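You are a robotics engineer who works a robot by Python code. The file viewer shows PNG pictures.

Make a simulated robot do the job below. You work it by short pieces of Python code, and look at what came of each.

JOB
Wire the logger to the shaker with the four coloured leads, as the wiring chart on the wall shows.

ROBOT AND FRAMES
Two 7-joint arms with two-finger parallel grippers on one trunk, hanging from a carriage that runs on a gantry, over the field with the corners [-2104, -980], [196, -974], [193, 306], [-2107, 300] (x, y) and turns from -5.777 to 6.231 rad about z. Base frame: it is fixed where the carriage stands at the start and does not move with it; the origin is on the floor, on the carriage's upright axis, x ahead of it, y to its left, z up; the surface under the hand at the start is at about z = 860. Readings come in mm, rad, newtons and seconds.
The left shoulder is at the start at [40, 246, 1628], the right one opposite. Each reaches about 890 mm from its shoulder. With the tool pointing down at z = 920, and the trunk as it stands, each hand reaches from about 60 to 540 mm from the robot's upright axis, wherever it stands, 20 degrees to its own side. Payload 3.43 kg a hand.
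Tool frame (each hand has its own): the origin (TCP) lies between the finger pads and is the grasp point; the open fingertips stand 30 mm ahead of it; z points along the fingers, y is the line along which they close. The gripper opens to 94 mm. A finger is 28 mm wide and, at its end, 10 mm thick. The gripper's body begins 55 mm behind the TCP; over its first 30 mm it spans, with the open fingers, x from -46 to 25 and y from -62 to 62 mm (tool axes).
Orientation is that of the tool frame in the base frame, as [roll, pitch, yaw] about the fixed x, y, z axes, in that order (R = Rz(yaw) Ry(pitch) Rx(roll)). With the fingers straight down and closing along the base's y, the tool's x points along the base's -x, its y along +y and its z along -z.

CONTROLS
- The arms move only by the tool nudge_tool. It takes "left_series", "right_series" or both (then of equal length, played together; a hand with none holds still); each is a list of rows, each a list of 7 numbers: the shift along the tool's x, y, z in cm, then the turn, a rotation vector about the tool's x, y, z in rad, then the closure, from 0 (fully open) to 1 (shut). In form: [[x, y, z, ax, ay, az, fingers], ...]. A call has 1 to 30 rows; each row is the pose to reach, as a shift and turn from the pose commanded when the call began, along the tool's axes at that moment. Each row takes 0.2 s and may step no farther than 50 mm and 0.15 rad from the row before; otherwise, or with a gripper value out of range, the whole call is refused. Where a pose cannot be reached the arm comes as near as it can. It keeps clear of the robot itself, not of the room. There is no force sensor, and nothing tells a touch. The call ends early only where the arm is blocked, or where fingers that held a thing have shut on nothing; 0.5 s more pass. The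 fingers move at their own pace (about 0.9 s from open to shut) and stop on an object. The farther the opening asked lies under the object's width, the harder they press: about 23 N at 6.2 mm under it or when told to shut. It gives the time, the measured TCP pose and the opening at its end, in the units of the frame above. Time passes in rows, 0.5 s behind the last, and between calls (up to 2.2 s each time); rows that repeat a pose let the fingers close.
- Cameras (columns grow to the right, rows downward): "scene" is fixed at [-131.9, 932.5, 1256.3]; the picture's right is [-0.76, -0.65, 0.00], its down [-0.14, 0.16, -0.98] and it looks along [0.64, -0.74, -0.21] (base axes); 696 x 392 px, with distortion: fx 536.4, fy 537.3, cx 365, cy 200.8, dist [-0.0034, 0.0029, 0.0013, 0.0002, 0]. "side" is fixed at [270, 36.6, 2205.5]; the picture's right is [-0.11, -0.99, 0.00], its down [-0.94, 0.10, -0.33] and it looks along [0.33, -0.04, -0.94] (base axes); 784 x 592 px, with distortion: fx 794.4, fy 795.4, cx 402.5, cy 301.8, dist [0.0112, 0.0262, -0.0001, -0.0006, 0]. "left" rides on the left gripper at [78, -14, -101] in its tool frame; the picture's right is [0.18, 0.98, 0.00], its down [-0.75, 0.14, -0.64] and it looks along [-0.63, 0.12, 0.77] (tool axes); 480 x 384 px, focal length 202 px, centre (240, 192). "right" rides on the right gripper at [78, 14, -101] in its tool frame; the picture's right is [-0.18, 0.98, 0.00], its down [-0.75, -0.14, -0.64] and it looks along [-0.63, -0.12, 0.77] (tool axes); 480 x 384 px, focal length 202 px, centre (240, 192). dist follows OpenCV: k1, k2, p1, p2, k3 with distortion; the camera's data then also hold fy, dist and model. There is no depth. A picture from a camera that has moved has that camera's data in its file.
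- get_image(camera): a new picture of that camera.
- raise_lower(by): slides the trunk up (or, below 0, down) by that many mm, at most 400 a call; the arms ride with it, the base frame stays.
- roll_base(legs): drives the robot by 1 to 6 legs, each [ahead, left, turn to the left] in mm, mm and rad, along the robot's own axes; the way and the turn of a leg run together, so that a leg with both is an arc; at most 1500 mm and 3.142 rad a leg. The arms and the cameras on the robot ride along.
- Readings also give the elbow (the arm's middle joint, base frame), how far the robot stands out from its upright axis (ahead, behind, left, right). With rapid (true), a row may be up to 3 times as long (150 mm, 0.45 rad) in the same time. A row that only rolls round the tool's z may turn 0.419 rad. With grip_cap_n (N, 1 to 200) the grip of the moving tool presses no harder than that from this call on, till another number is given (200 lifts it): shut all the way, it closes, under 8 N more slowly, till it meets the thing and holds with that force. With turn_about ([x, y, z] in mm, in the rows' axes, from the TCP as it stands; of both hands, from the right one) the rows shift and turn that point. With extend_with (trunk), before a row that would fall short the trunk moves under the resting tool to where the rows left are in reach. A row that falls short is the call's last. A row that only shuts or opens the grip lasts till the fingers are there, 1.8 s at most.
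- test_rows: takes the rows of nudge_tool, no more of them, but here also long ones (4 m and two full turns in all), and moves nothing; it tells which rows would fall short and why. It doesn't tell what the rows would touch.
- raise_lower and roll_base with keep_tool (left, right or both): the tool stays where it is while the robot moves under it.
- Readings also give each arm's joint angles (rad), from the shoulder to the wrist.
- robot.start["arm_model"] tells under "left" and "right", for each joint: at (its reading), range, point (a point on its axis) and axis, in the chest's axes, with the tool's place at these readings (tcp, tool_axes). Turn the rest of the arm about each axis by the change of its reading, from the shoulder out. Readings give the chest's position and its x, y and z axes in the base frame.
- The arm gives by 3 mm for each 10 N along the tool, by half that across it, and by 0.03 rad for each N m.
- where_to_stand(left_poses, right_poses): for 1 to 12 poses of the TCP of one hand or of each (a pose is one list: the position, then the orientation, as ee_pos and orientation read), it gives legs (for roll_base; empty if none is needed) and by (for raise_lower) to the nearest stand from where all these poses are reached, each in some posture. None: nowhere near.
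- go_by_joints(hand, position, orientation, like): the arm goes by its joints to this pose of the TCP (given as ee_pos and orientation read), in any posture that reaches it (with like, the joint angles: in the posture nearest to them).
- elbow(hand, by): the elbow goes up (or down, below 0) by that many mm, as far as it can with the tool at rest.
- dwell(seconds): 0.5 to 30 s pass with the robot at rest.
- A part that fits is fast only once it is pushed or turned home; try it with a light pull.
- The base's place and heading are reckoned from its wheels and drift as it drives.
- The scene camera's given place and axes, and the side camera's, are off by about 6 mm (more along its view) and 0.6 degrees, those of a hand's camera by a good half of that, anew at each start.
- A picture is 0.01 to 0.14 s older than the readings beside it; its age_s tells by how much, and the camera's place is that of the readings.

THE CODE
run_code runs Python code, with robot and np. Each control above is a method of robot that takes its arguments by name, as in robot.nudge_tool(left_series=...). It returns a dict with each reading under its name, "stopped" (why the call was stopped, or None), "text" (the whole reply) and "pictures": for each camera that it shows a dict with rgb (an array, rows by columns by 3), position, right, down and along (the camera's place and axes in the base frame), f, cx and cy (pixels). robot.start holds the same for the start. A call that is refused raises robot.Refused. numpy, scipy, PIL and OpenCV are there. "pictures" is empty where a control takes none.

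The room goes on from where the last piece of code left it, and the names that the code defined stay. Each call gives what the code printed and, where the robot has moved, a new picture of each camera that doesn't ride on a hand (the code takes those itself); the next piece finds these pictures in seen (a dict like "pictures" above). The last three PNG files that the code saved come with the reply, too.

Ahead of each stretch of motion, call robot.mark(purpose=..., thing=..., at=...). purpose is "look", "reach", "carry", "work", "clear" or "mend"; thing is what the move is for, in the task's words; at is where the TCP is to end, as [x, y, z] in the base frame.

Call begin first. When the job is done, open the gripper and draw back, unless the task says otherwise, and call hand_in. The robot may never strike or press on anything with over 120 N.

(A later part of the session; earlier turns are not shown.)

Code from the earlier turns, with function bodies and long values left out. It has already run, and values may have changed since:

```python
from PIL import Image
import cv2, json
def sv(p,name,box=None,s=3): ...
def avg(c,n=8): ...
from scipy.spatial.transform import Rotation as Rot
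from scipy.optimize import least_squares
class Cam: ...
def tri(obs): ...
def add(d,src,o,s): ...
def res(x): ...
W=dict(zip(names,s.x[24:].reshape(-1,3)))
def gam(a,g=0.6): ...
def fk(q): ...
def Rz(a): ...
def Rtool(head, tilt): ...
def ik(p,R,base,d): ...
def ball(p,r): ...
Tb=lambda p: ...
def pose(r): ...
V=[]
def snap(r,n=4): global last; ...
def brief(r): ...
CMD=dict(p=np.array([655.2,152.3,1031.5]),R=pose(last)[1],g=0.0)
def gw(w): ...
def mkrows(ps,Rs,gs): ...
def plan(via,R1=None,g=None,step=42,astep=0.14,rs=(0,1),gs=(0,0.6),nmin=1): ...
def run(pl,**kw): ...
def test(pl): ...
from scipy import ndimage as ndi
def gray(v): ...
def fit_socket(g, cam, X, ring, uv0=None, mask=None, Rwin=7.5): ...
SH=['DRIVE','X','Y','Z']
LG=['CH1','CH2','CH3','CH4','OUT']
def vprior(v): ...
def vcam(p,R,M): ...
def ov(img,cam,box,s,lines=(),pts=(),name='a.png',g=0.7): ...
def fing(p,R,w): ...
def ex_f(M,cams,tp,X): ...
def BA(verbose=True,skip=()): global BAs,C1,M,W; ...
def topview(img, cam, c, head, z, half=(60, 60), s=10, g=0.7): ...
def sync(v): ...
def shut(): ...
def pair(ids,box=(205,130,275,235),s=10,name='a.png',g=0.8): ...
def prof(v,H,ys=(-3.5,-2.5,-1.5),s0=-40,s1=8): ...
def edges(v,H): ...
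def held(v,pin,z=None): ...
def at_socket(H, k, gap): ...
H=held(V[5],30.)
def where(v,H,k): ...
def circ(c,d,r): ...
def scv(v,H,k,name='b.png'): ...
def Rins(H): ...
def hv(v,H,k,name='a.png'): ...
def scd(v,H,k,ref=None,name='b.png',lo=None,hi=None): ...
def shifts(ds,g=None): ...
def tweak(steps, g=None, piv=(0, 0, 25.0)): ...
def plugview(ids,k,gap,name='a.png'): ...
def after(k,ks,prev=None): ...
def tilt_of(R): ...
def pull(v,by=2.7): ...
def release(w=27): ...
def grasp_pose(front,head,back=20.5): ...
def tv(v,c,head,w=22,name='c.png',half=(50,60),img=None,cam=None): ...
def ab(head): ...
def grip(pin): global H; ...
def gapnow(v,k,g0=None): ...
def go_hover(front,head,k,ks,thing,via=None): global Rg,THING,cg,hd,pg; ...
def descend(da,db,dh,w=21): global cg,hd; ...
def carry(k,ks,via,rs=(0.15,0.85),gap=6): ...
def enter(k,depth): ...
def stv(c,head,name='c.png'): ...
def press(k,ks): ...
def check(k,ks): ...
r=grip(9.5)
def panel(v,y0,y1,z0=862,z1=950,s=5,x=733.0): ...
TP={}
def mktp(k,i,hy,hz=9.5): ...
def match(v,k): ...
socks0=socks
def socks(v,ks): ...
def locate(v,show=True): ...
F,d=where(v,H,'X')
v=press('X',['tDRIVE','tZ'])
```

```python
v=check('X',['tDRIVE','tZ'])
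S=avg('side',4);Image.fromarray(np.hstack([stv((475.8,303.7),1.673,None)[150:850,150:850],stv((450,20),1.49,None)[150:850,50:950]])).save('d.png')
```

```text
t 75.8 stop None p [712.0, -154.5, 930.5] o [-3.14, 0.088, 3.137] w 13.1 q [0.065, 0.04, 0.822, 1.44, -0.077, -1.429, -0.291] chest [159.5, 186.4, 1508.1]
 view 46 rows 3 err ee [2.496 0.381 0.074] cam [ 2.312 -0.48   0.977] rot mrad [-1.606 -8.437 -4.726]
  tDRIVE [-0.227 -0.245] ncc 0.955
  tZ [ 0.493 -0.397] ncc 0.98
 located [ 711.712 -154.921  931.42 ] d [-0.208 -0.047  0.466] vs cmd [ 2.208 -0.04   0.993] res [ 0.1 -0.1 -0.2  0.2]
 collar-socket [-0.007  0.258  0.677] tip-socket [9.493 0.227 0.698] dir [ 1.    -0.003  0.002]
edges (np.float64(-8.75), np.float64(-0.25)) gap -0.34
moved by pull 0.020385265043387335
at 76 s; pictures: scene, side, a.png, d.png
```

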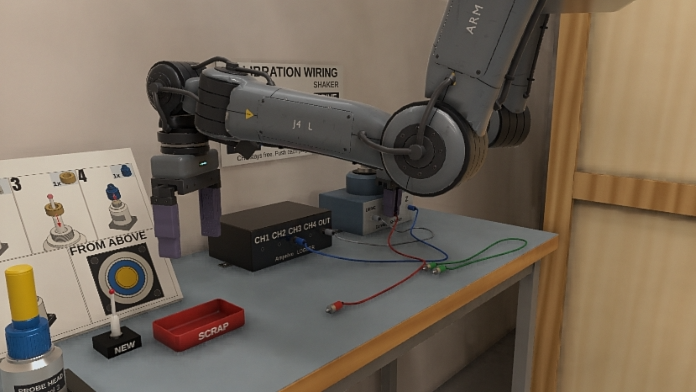

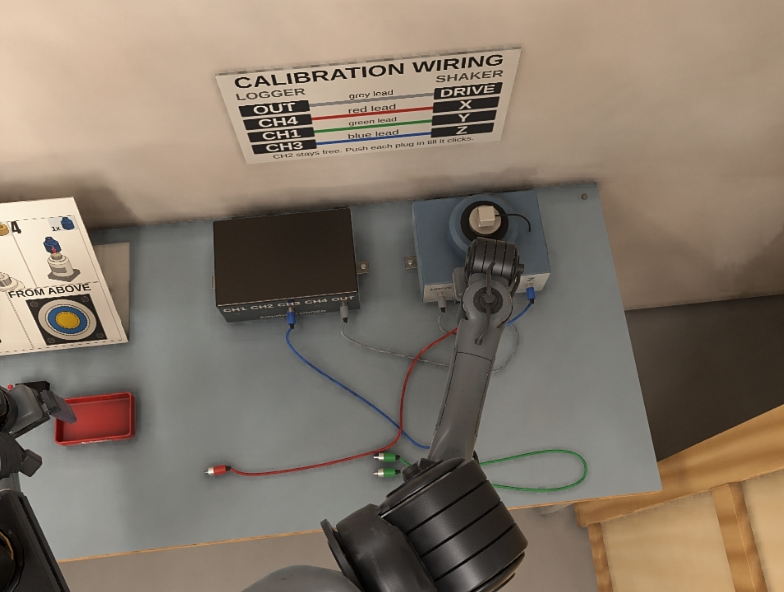

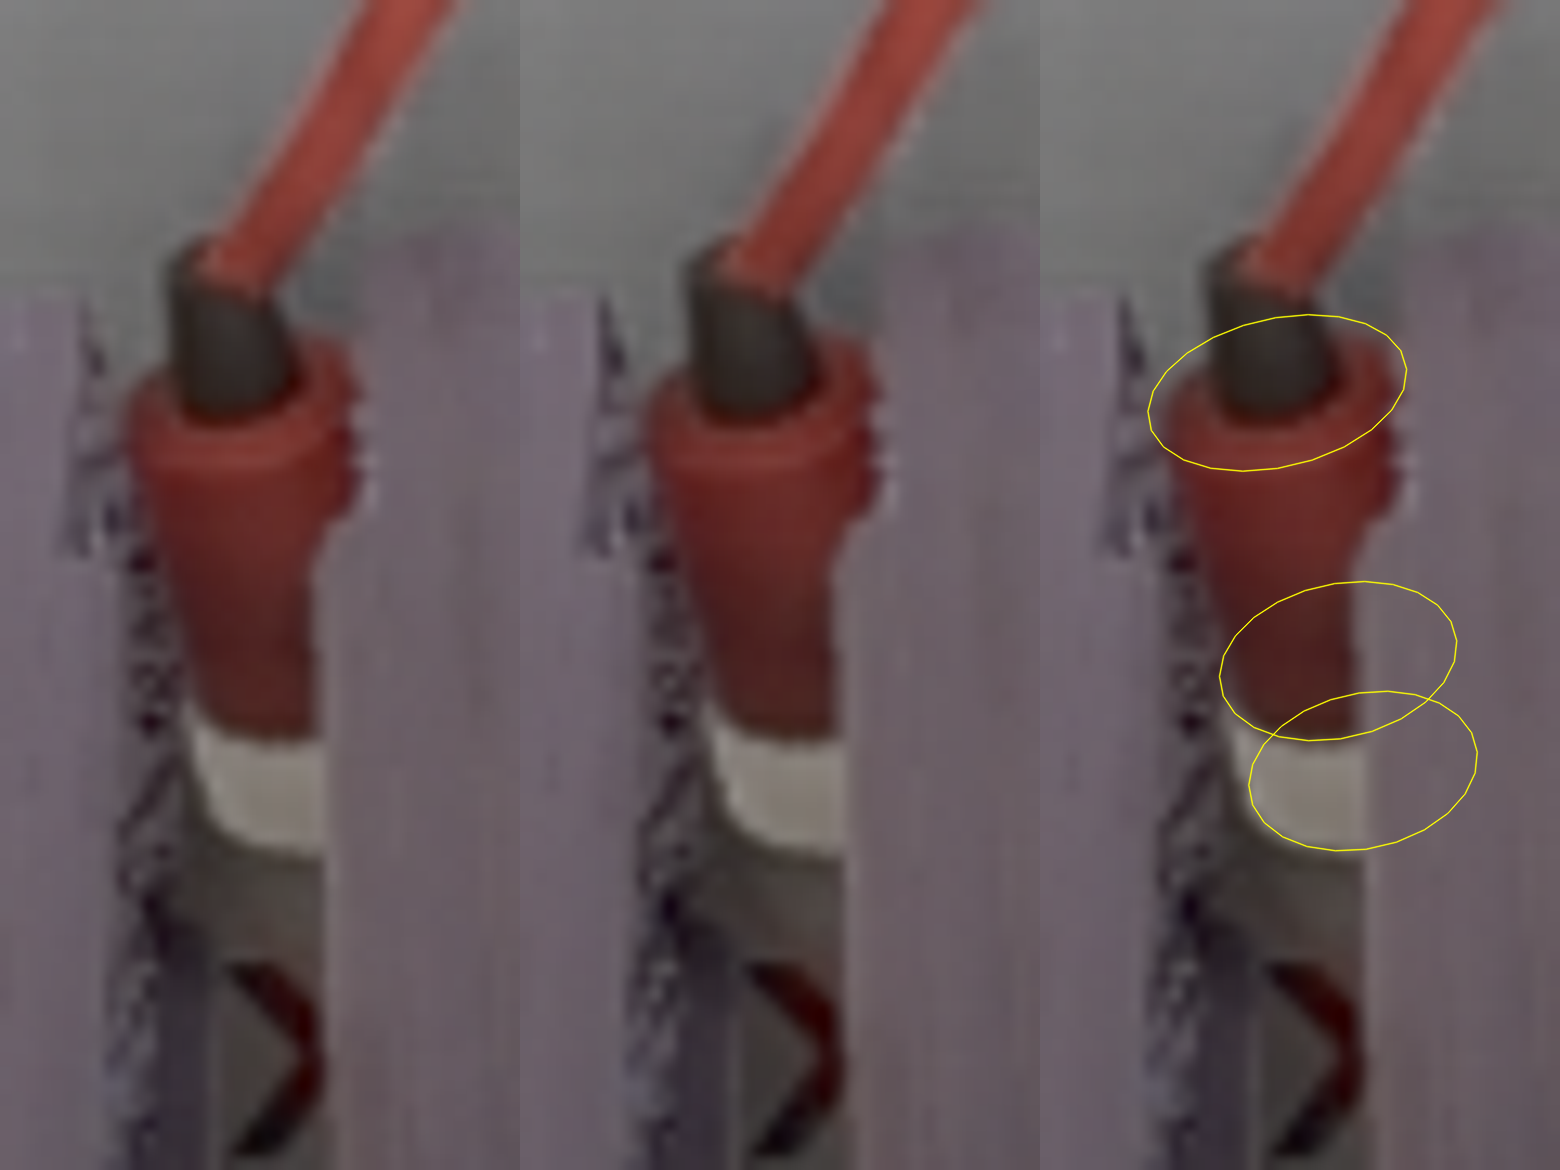

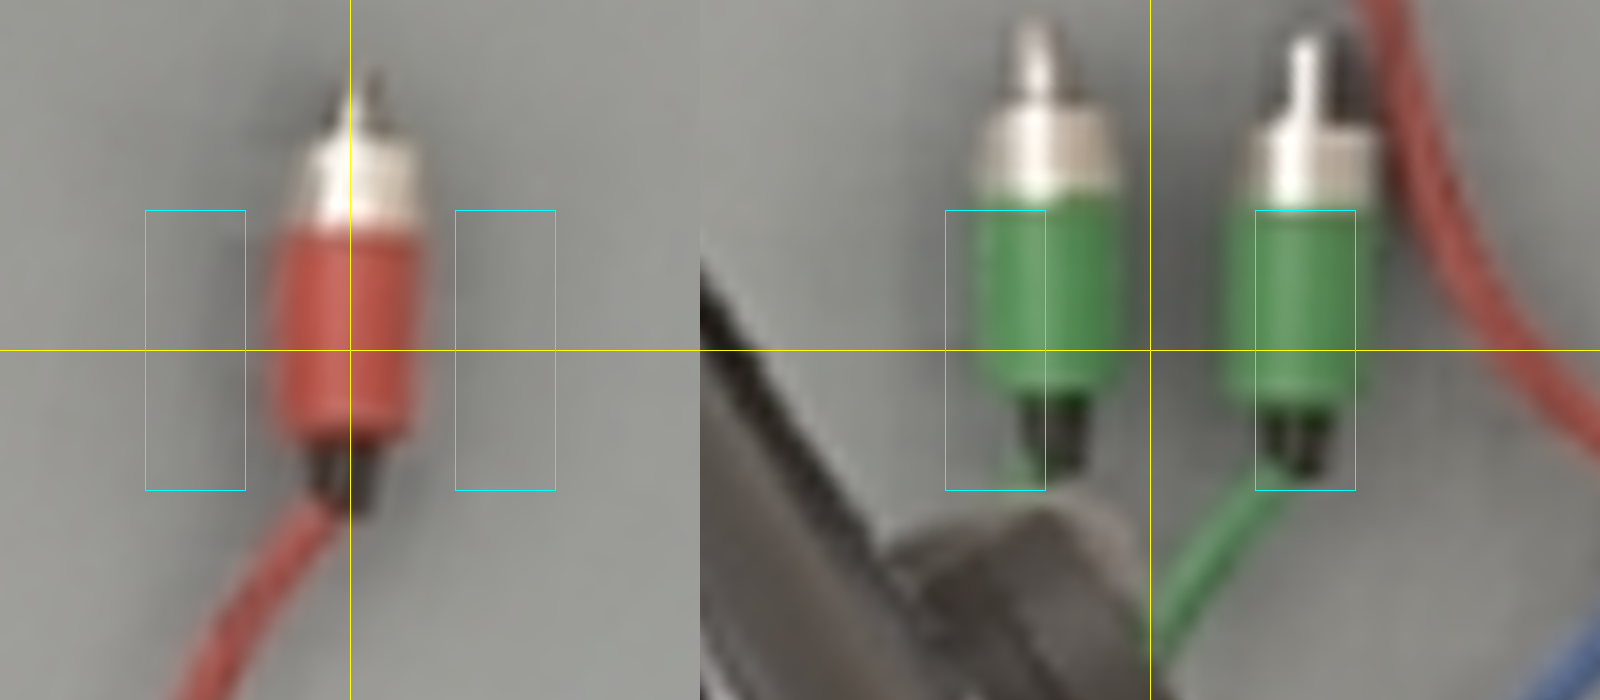

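```python
v=go_hover((474.3,324.0),1.65,'X',['tDRIVE','tZ'],'red lead')
```

```text
t 76.7 stop None p [709.4, -153.7, 930.1] o [-3.14, 0.075, 3.139] w 27.4 q [0.065, 0.044, 0.817, 1.435, -0.073, -1.438, -0.288] chest [159.0, 186.5, 1508.1]
 view 47 rows 1 err ee [-0.104  1.181 -0.326] cam [ 1.013  1.597 -0.946] rot mrad [-1.582  4.561 -2.716]
  tDRIVE [ 0.433 -0.593] ncc 0.954
  tZ [ 1.172 -0.399] ncc 0.98
 located [ 709.768 -154.01   930.401] d [-0.226 -0.514  0.578] vs cmd [ 0.264  0.871 -0.025] res [ 0.1  0.4 -0.4 -0.4]
 collar-socket [-2.264  1.181 -0.603] tip-socket [ 7.236  1.156 -0.699] dir [ 1.    -0.003 -0.01 ]
edges (np.float64(-5.0), np.float64(3.75)) gap -0.49
every row is in reach
t 80.2 stop None p [478.7, 298.8, 928.9] o [-3.141, 0.087, -1.496] w 30.3 q [-0.112, 0.044, -0.489, 1.639, -0.354, -1.443, -0.349] chest [158.5, 187.0, 1507.1]
 view 48 rows 16 err ee [ 2.282  1.481 -1.43 ] cam [-0.189  0.554 -0.127] rot mrad [-2.946 -0.819 -4.46 ]
 located [477.475 298.377 929.59 ] d [0. 0. 0.] vs cmd [ 1.057  1.058 -0.74 ] res []
at 80 s; pictures: scene, side, a.png, b.png, c.png
```

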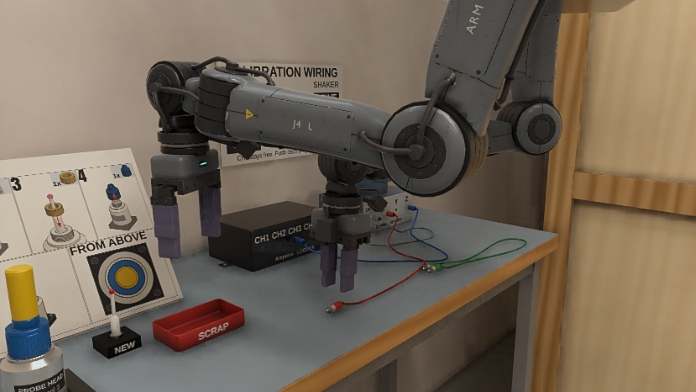

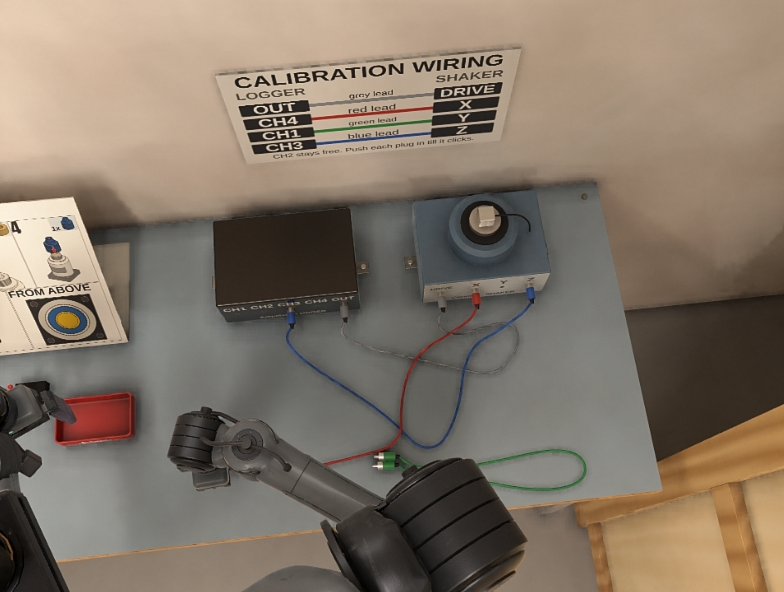

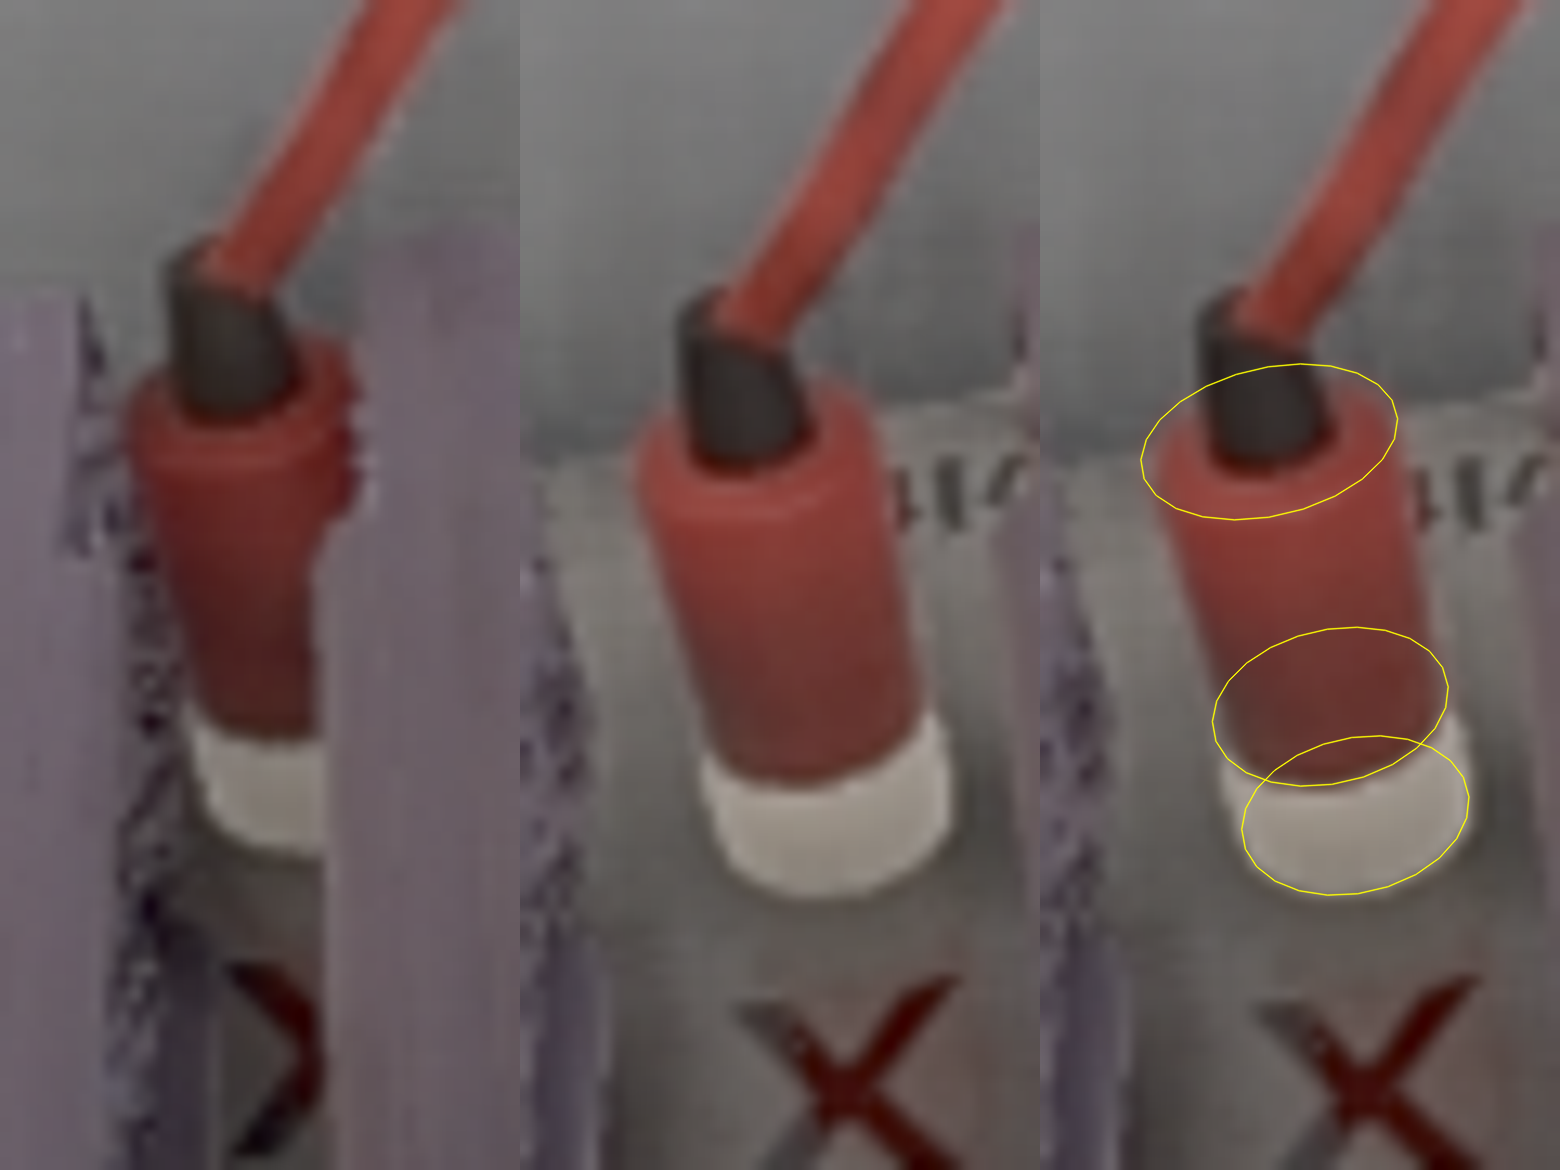

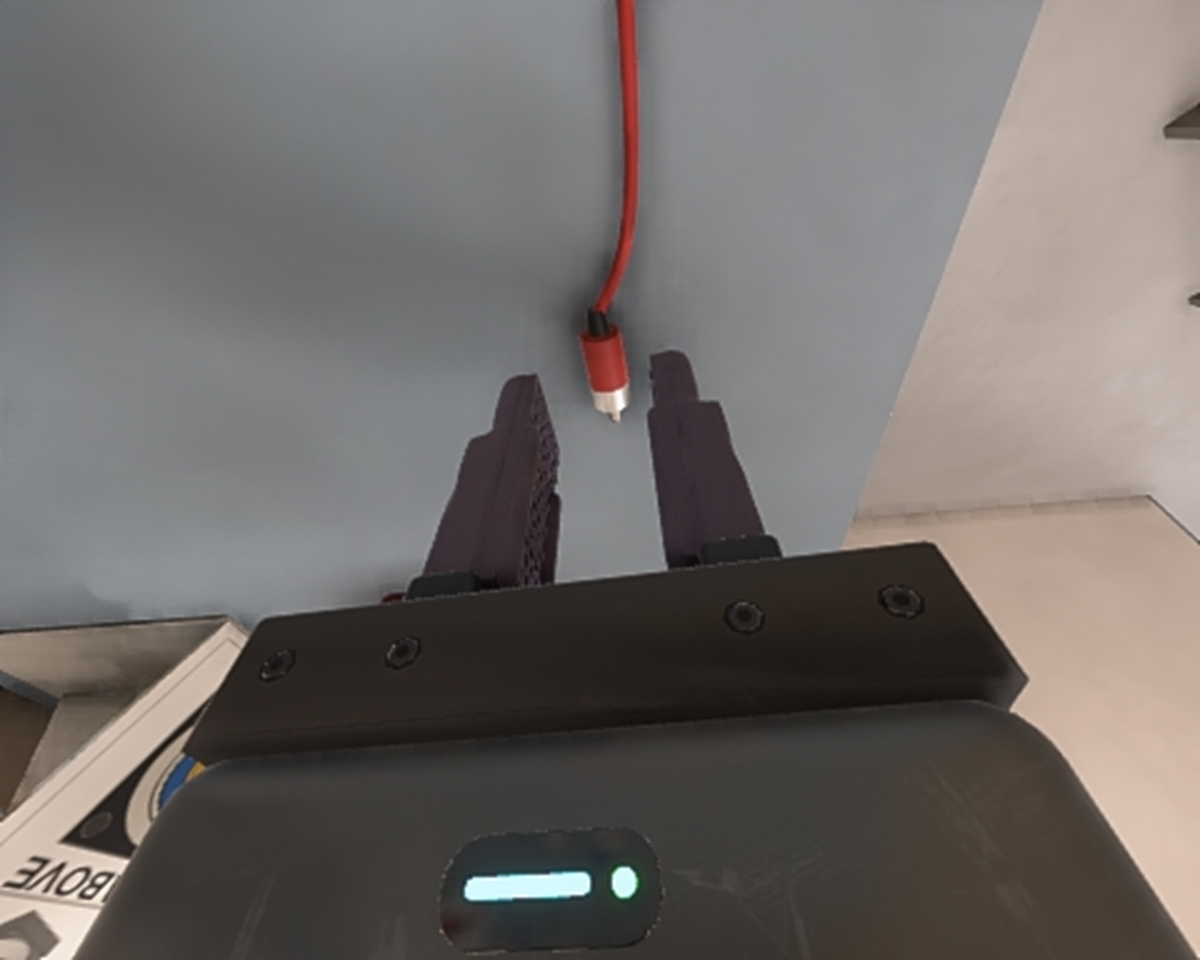

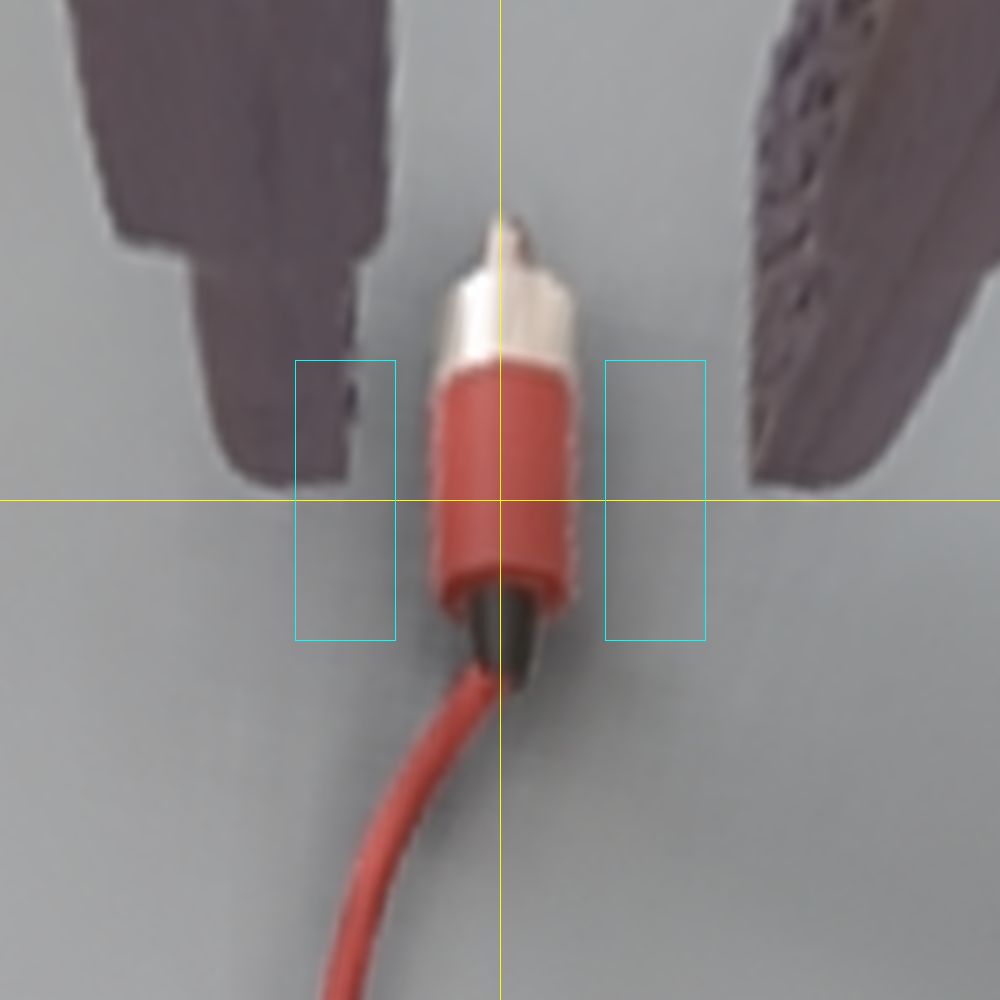

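```python
v=descend(-1.5,0.4,0,23)
assert np.linalg.norm(v['pe']-CMD['p'])<2.5
r=grip(9.5)
assert 12.5<r['right_gripper_width']<14.5
v=carry('CH4',['CH2','CH1'],lambda pp:[[620,275,965],pp+[-16,28,18]],rs=(0.15,0.8))
sv(v['img'],'c.png',None,2.5)
```

```text
t 81.3 stop None p [476.2, 298.6, 894.8] o [-3.141, 0.087, -1.496] w 23.6 q [-0.075, 0.066, -0.532, 1.52, -0.323, -1.34, -0.337] chest [158.6, 186.8, 1507.1]
 view 49 rows 4 err ee [-0.419 -1.243  0.47 ] cam [-0.99  -1.97   0.573] rot mrad [-2.946 -0.819 -4.46 ]
 located [475.907 298.274 894.886] d [0. 0. 0.] vs cmd [-0.711 -1.569  0.556] res []
t 82.0 stop None p [476.2, 298.5, 894.7] o [-3.141, 0.087, -1.496] w 12.6 q [-0.075, 0.066, -0.532, 1.52, -0.323, -1.34, -0.337] chest [158.6, 186.8, 1507.1]
 view 50 rows 1 err ee [-0.419 -1.343  0.37 ] cam [-0.99  -2.07   0.473] rot mrad [-2.946 -0.819 -4.46 ]
held: G z 25.473531872214448 edges (np.float64(-7.75), np.float64(0.75)) F [-20.919   0.     27.311] d [-0.996  0.     0.088] edges now (np.float64(-8.75), np.float64(-0.25))
every row is in reach
t 85.7 stop None p [692.8, 119.8, 931.4] o [-3.135, 0.093, 3.141] w 12.5 q [0.026, 0.016, 0.047, 1.492, 0.194, -1.435, 0.215] chest [158.5, 186.8, 1507.1]
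 view 51 rows 16 err ee [-1.119 -1.541  0.405] cam [-1.586 -0.059  1.414] rot mrad [-6.567 -5.377 -1.187]
(np.float64(-8.75), np.float64(2.0))
  CH2 [ 0.611 -1.41 ] 3.57 3.2
  CH1 [ 1.231 -1.533] 3.59 5.4
 located [693.839 120.238 932.058] d [ 1.29  -0.322  0.173] vs cmd [-0.08  -1.103  1.063] res [ 0.6  0.1 -0.6  0.2]
 collar-socket [-15.454  -1.293   1.18 ] tip-socket [-5.954 -1.303  1.227] dir [ 1.    -0.001  0.005]
at 86 s; pictures: scene, side, a.png, b.png, c.png
```

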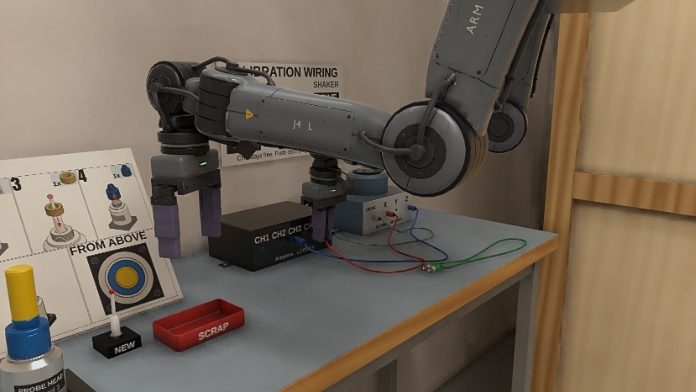

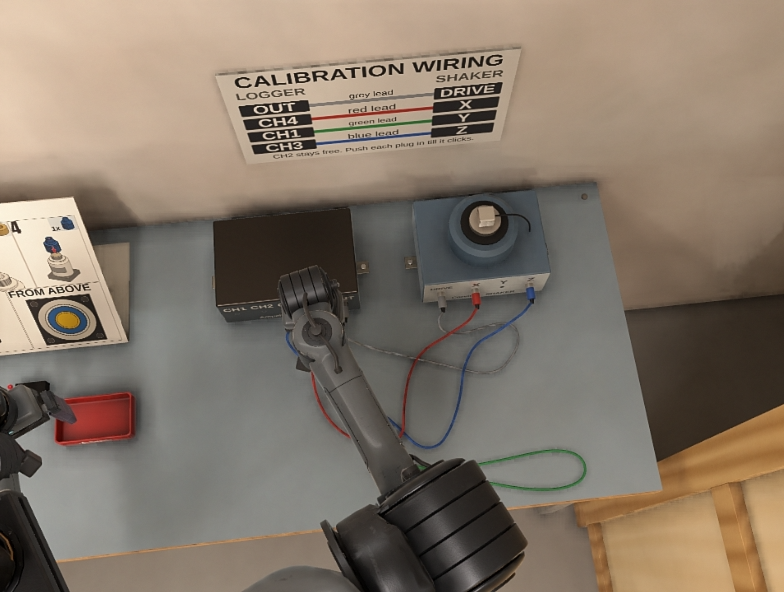

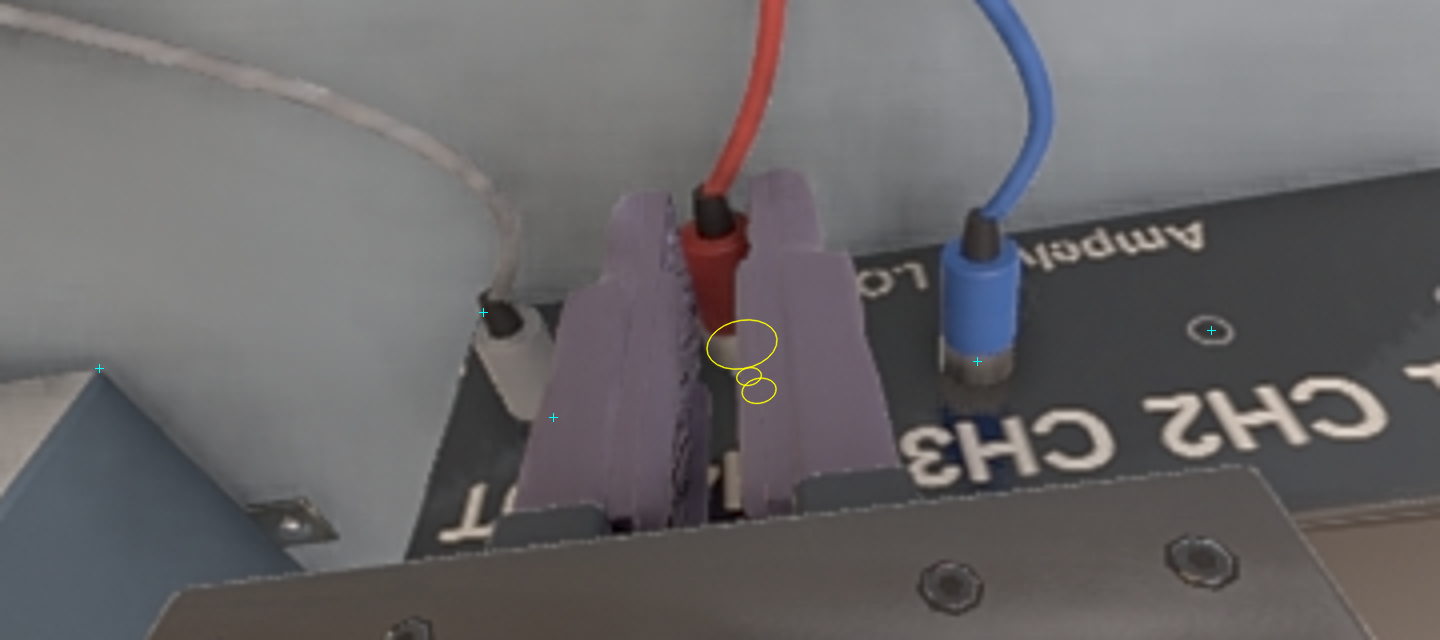

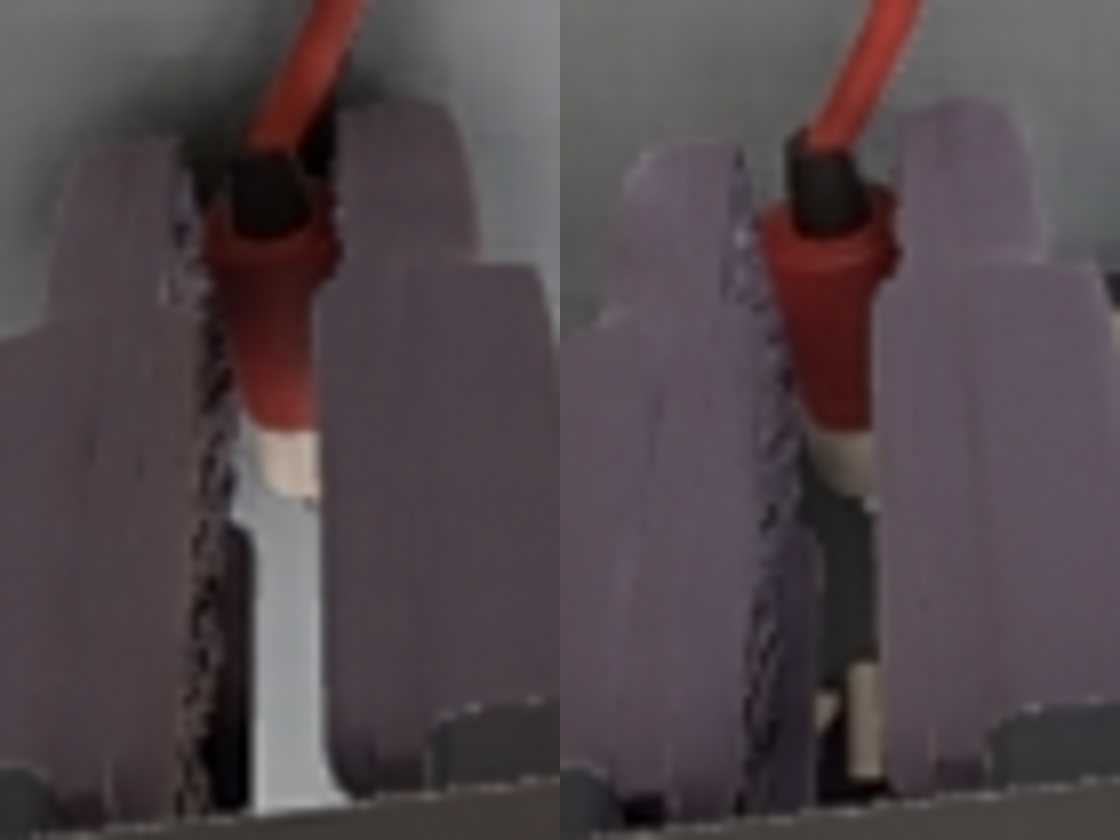

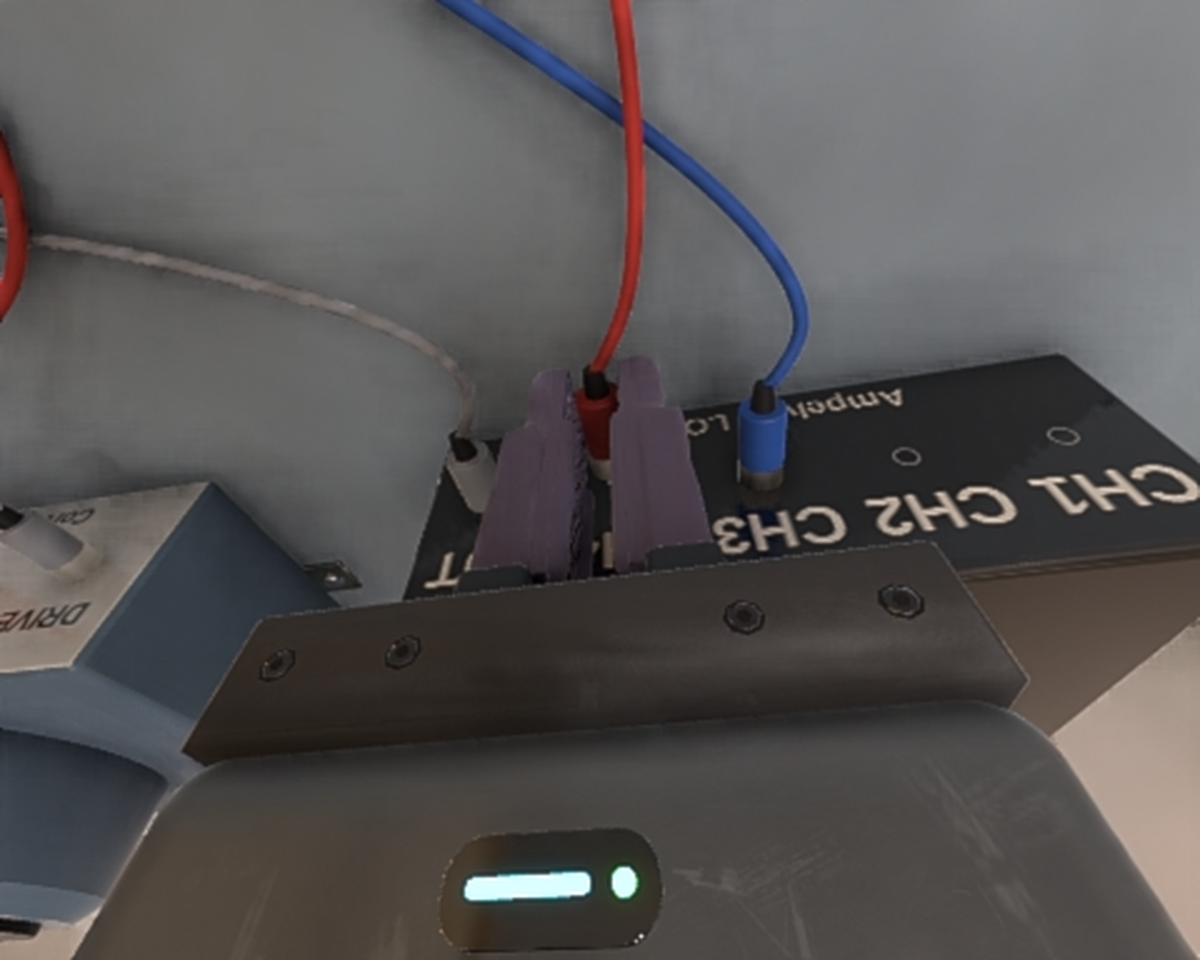

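```python
add(v['obs'],dict(SBL=(100,369)),(60,100),4);socks(v,['tCH3']);locate(v)
v=press('CH4',['CH2','CH1'])
```

```text
tCH3 [ 0.373 -1.125] ncc 0.977
 located [693.886 120.333 931.946] d [ 1.337 -0.227  0.06 ] vs cmd [-0.033 -1.008  0.951] res [ 0.4  0.4 -0.6  0.4 -0.2 -0.1  0.2 -0.4]
 collar-socket [-15.407  -1.2     1.068] tip-socket [-5.907 -1.211  1.115] dir [ 1.    -0.001  0.005]
t 87.7 stop None p [709.2, 121.0, 931.0] o [-3.138, 0.089, -3.141] w 12.5 q [0.079, 0.019, 0.066, 1.436, 0.182, -1.429, 0.206] chest [157.4, 185.8, 1508.0]
 view 52 rows 9 err ee [-10.322  -0.545  -4.801] cam [-10.242   0.744  -3.883] rot mrad [-3.582 29.62   0.22 ]
  CH2 [ 0.139 -0.035] 3.57 3.1
  CH1 [0.361 0.04 ] 3.57 4.9
 located [709.388 121.577 931.341] d [ 0.113 -0.042 -0.155] vs cmd [-10.134   0.033  -4.46 ] res [ 0.3  0.2 -0.3 -0.2]
 collar-socket [0.023 0.136 0.396] tip-socket [9.523 0.139 0.416] dir [1.    0.    0.002]
edges (np.float64(-8.75), np.float64(-4.75)) gap -0.35
at 88 s; pictures: scene, side, a.png
```

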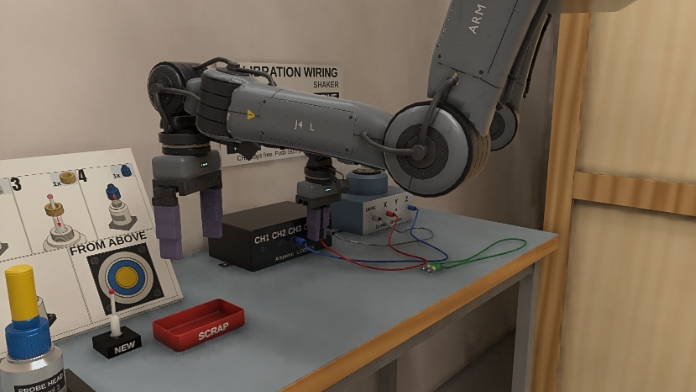

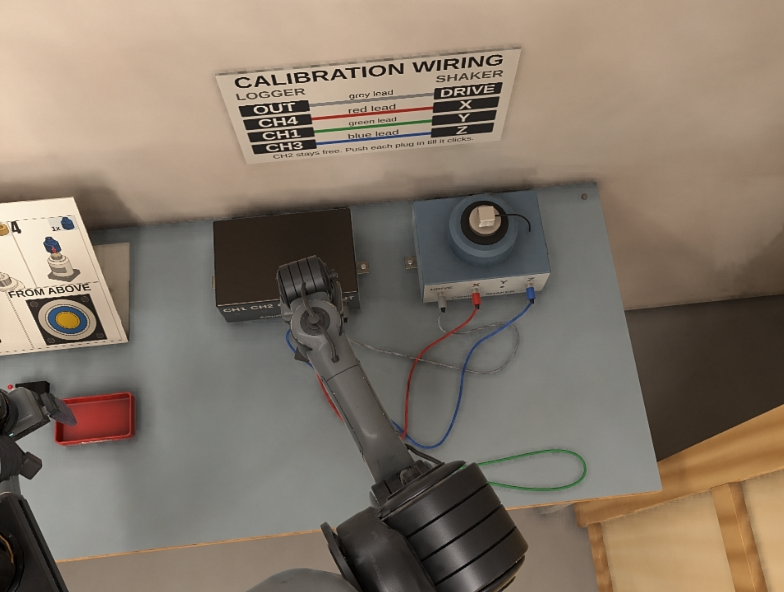

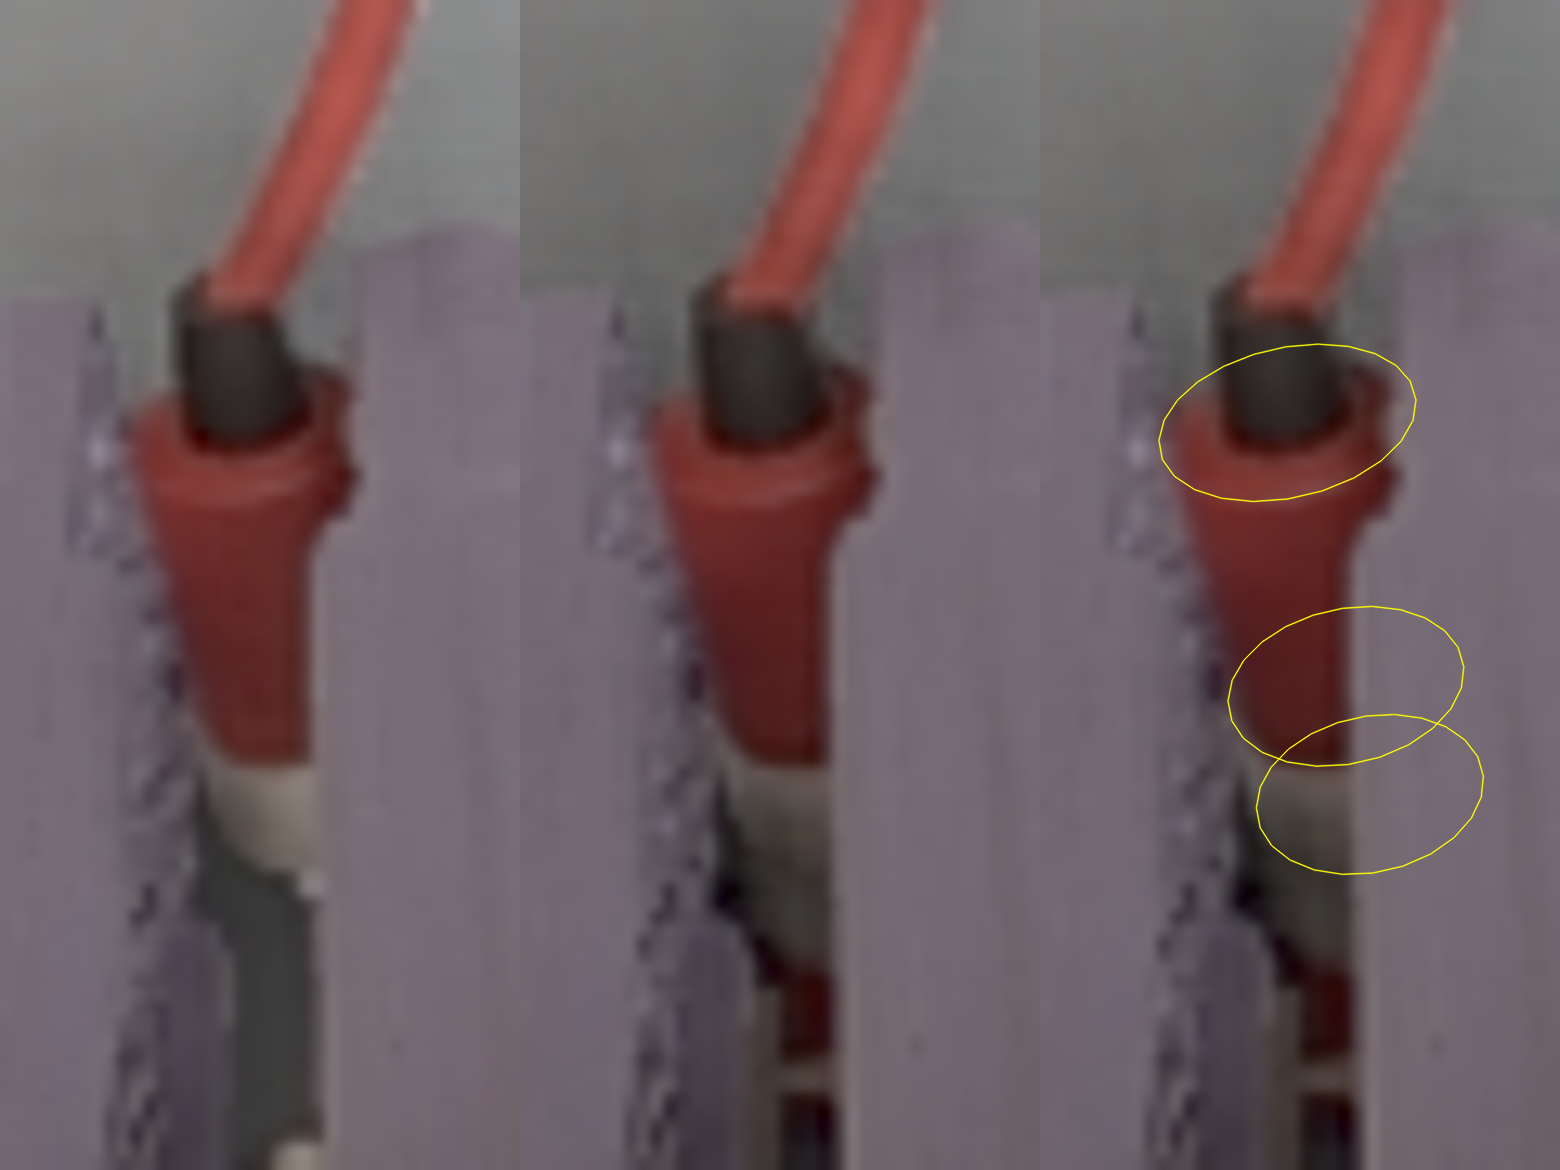

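```python
v=check('CH4',['CH2','CH1'])
r=release();v=after('CH4',['CH2','CH1']);v['noba']=False
SC=avg('scene',8)
sv(gam(SC['f32'],.8),'b.png',(380,235,480,290),14)
sv(gam(SC['f32'],.6),'c.png',(280,215,350,255),20)
```

```text
t 88.6 stop None p [709.1, 121.0, 931.0] o [-3.138, 0.092, 3.141] w 12.5 q [0.068, 0.016, 0.065, 1.443, 0.183, -1.428, 0.206] chest [159.0, 186.7, 1507.8]
 view 53 rows 3 err ee [ 1.963 -0.474  0.726] cam [2.106 0.611 1.706] rot mrad [-3.581 -8.239 -0.908]
  CH2 [0.112 0.024] 3.57 2.9
  CH1 [0.192 0.098] 3.57 5.0
 located [709.191 121.515 931.406] d [ 0.01  -0.049 -0.09 ] vs cmd [2.054 0.041 1.132] res [ 0.1  0.2 -0.1 -0.2]
 collar-socket [-0.113  0.073  0.517] tip-socket [9.387 0.068 0.56 ] dir [ 1.    -0.     0.005]
edges (np.float64(-8.75), np.float64(-4.75)) gap -0.34
moved by pull -0.13611710905479413
t 89.5 stop None p [706.9, 121.9, 929.4] o [-3.138, 0.086, 3.14] w 27.9 q [0.072, 0.014, 0.068, 1.436, 0.182, -1.428, 0.206] chest [158.6, 186.7, 1507.6]
 view 54 rows 1 err ee [-0.237  0.426 -0.874] cam [ 0.03   0.224 -1.217] rot mrad [-3.582 -2.237 -1.897]
  CH2 [ 0.793 -1.392] 3.57 3.0
  CH1 [ 1.129 -1.52 ] 3.57 5.0
 located [708.069 121.418 929.521] d [ 1.007 -0.441  0.275] vs cmd [ 0.932 -0.056 -0.753] res [ 0.   0.1 -0.2  0.2]
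 collar-socket [-1.379 -0.029 -1.501] tip-socket [ 8.121 -0.038 -1.511] dir [ 1.    -0.001 -0.001]
edges (np.float64(-5.75), np.float64(-2.0)) gap -0.27
at 89 s; pictures: scene, side, a.png, b.png, c.png
```

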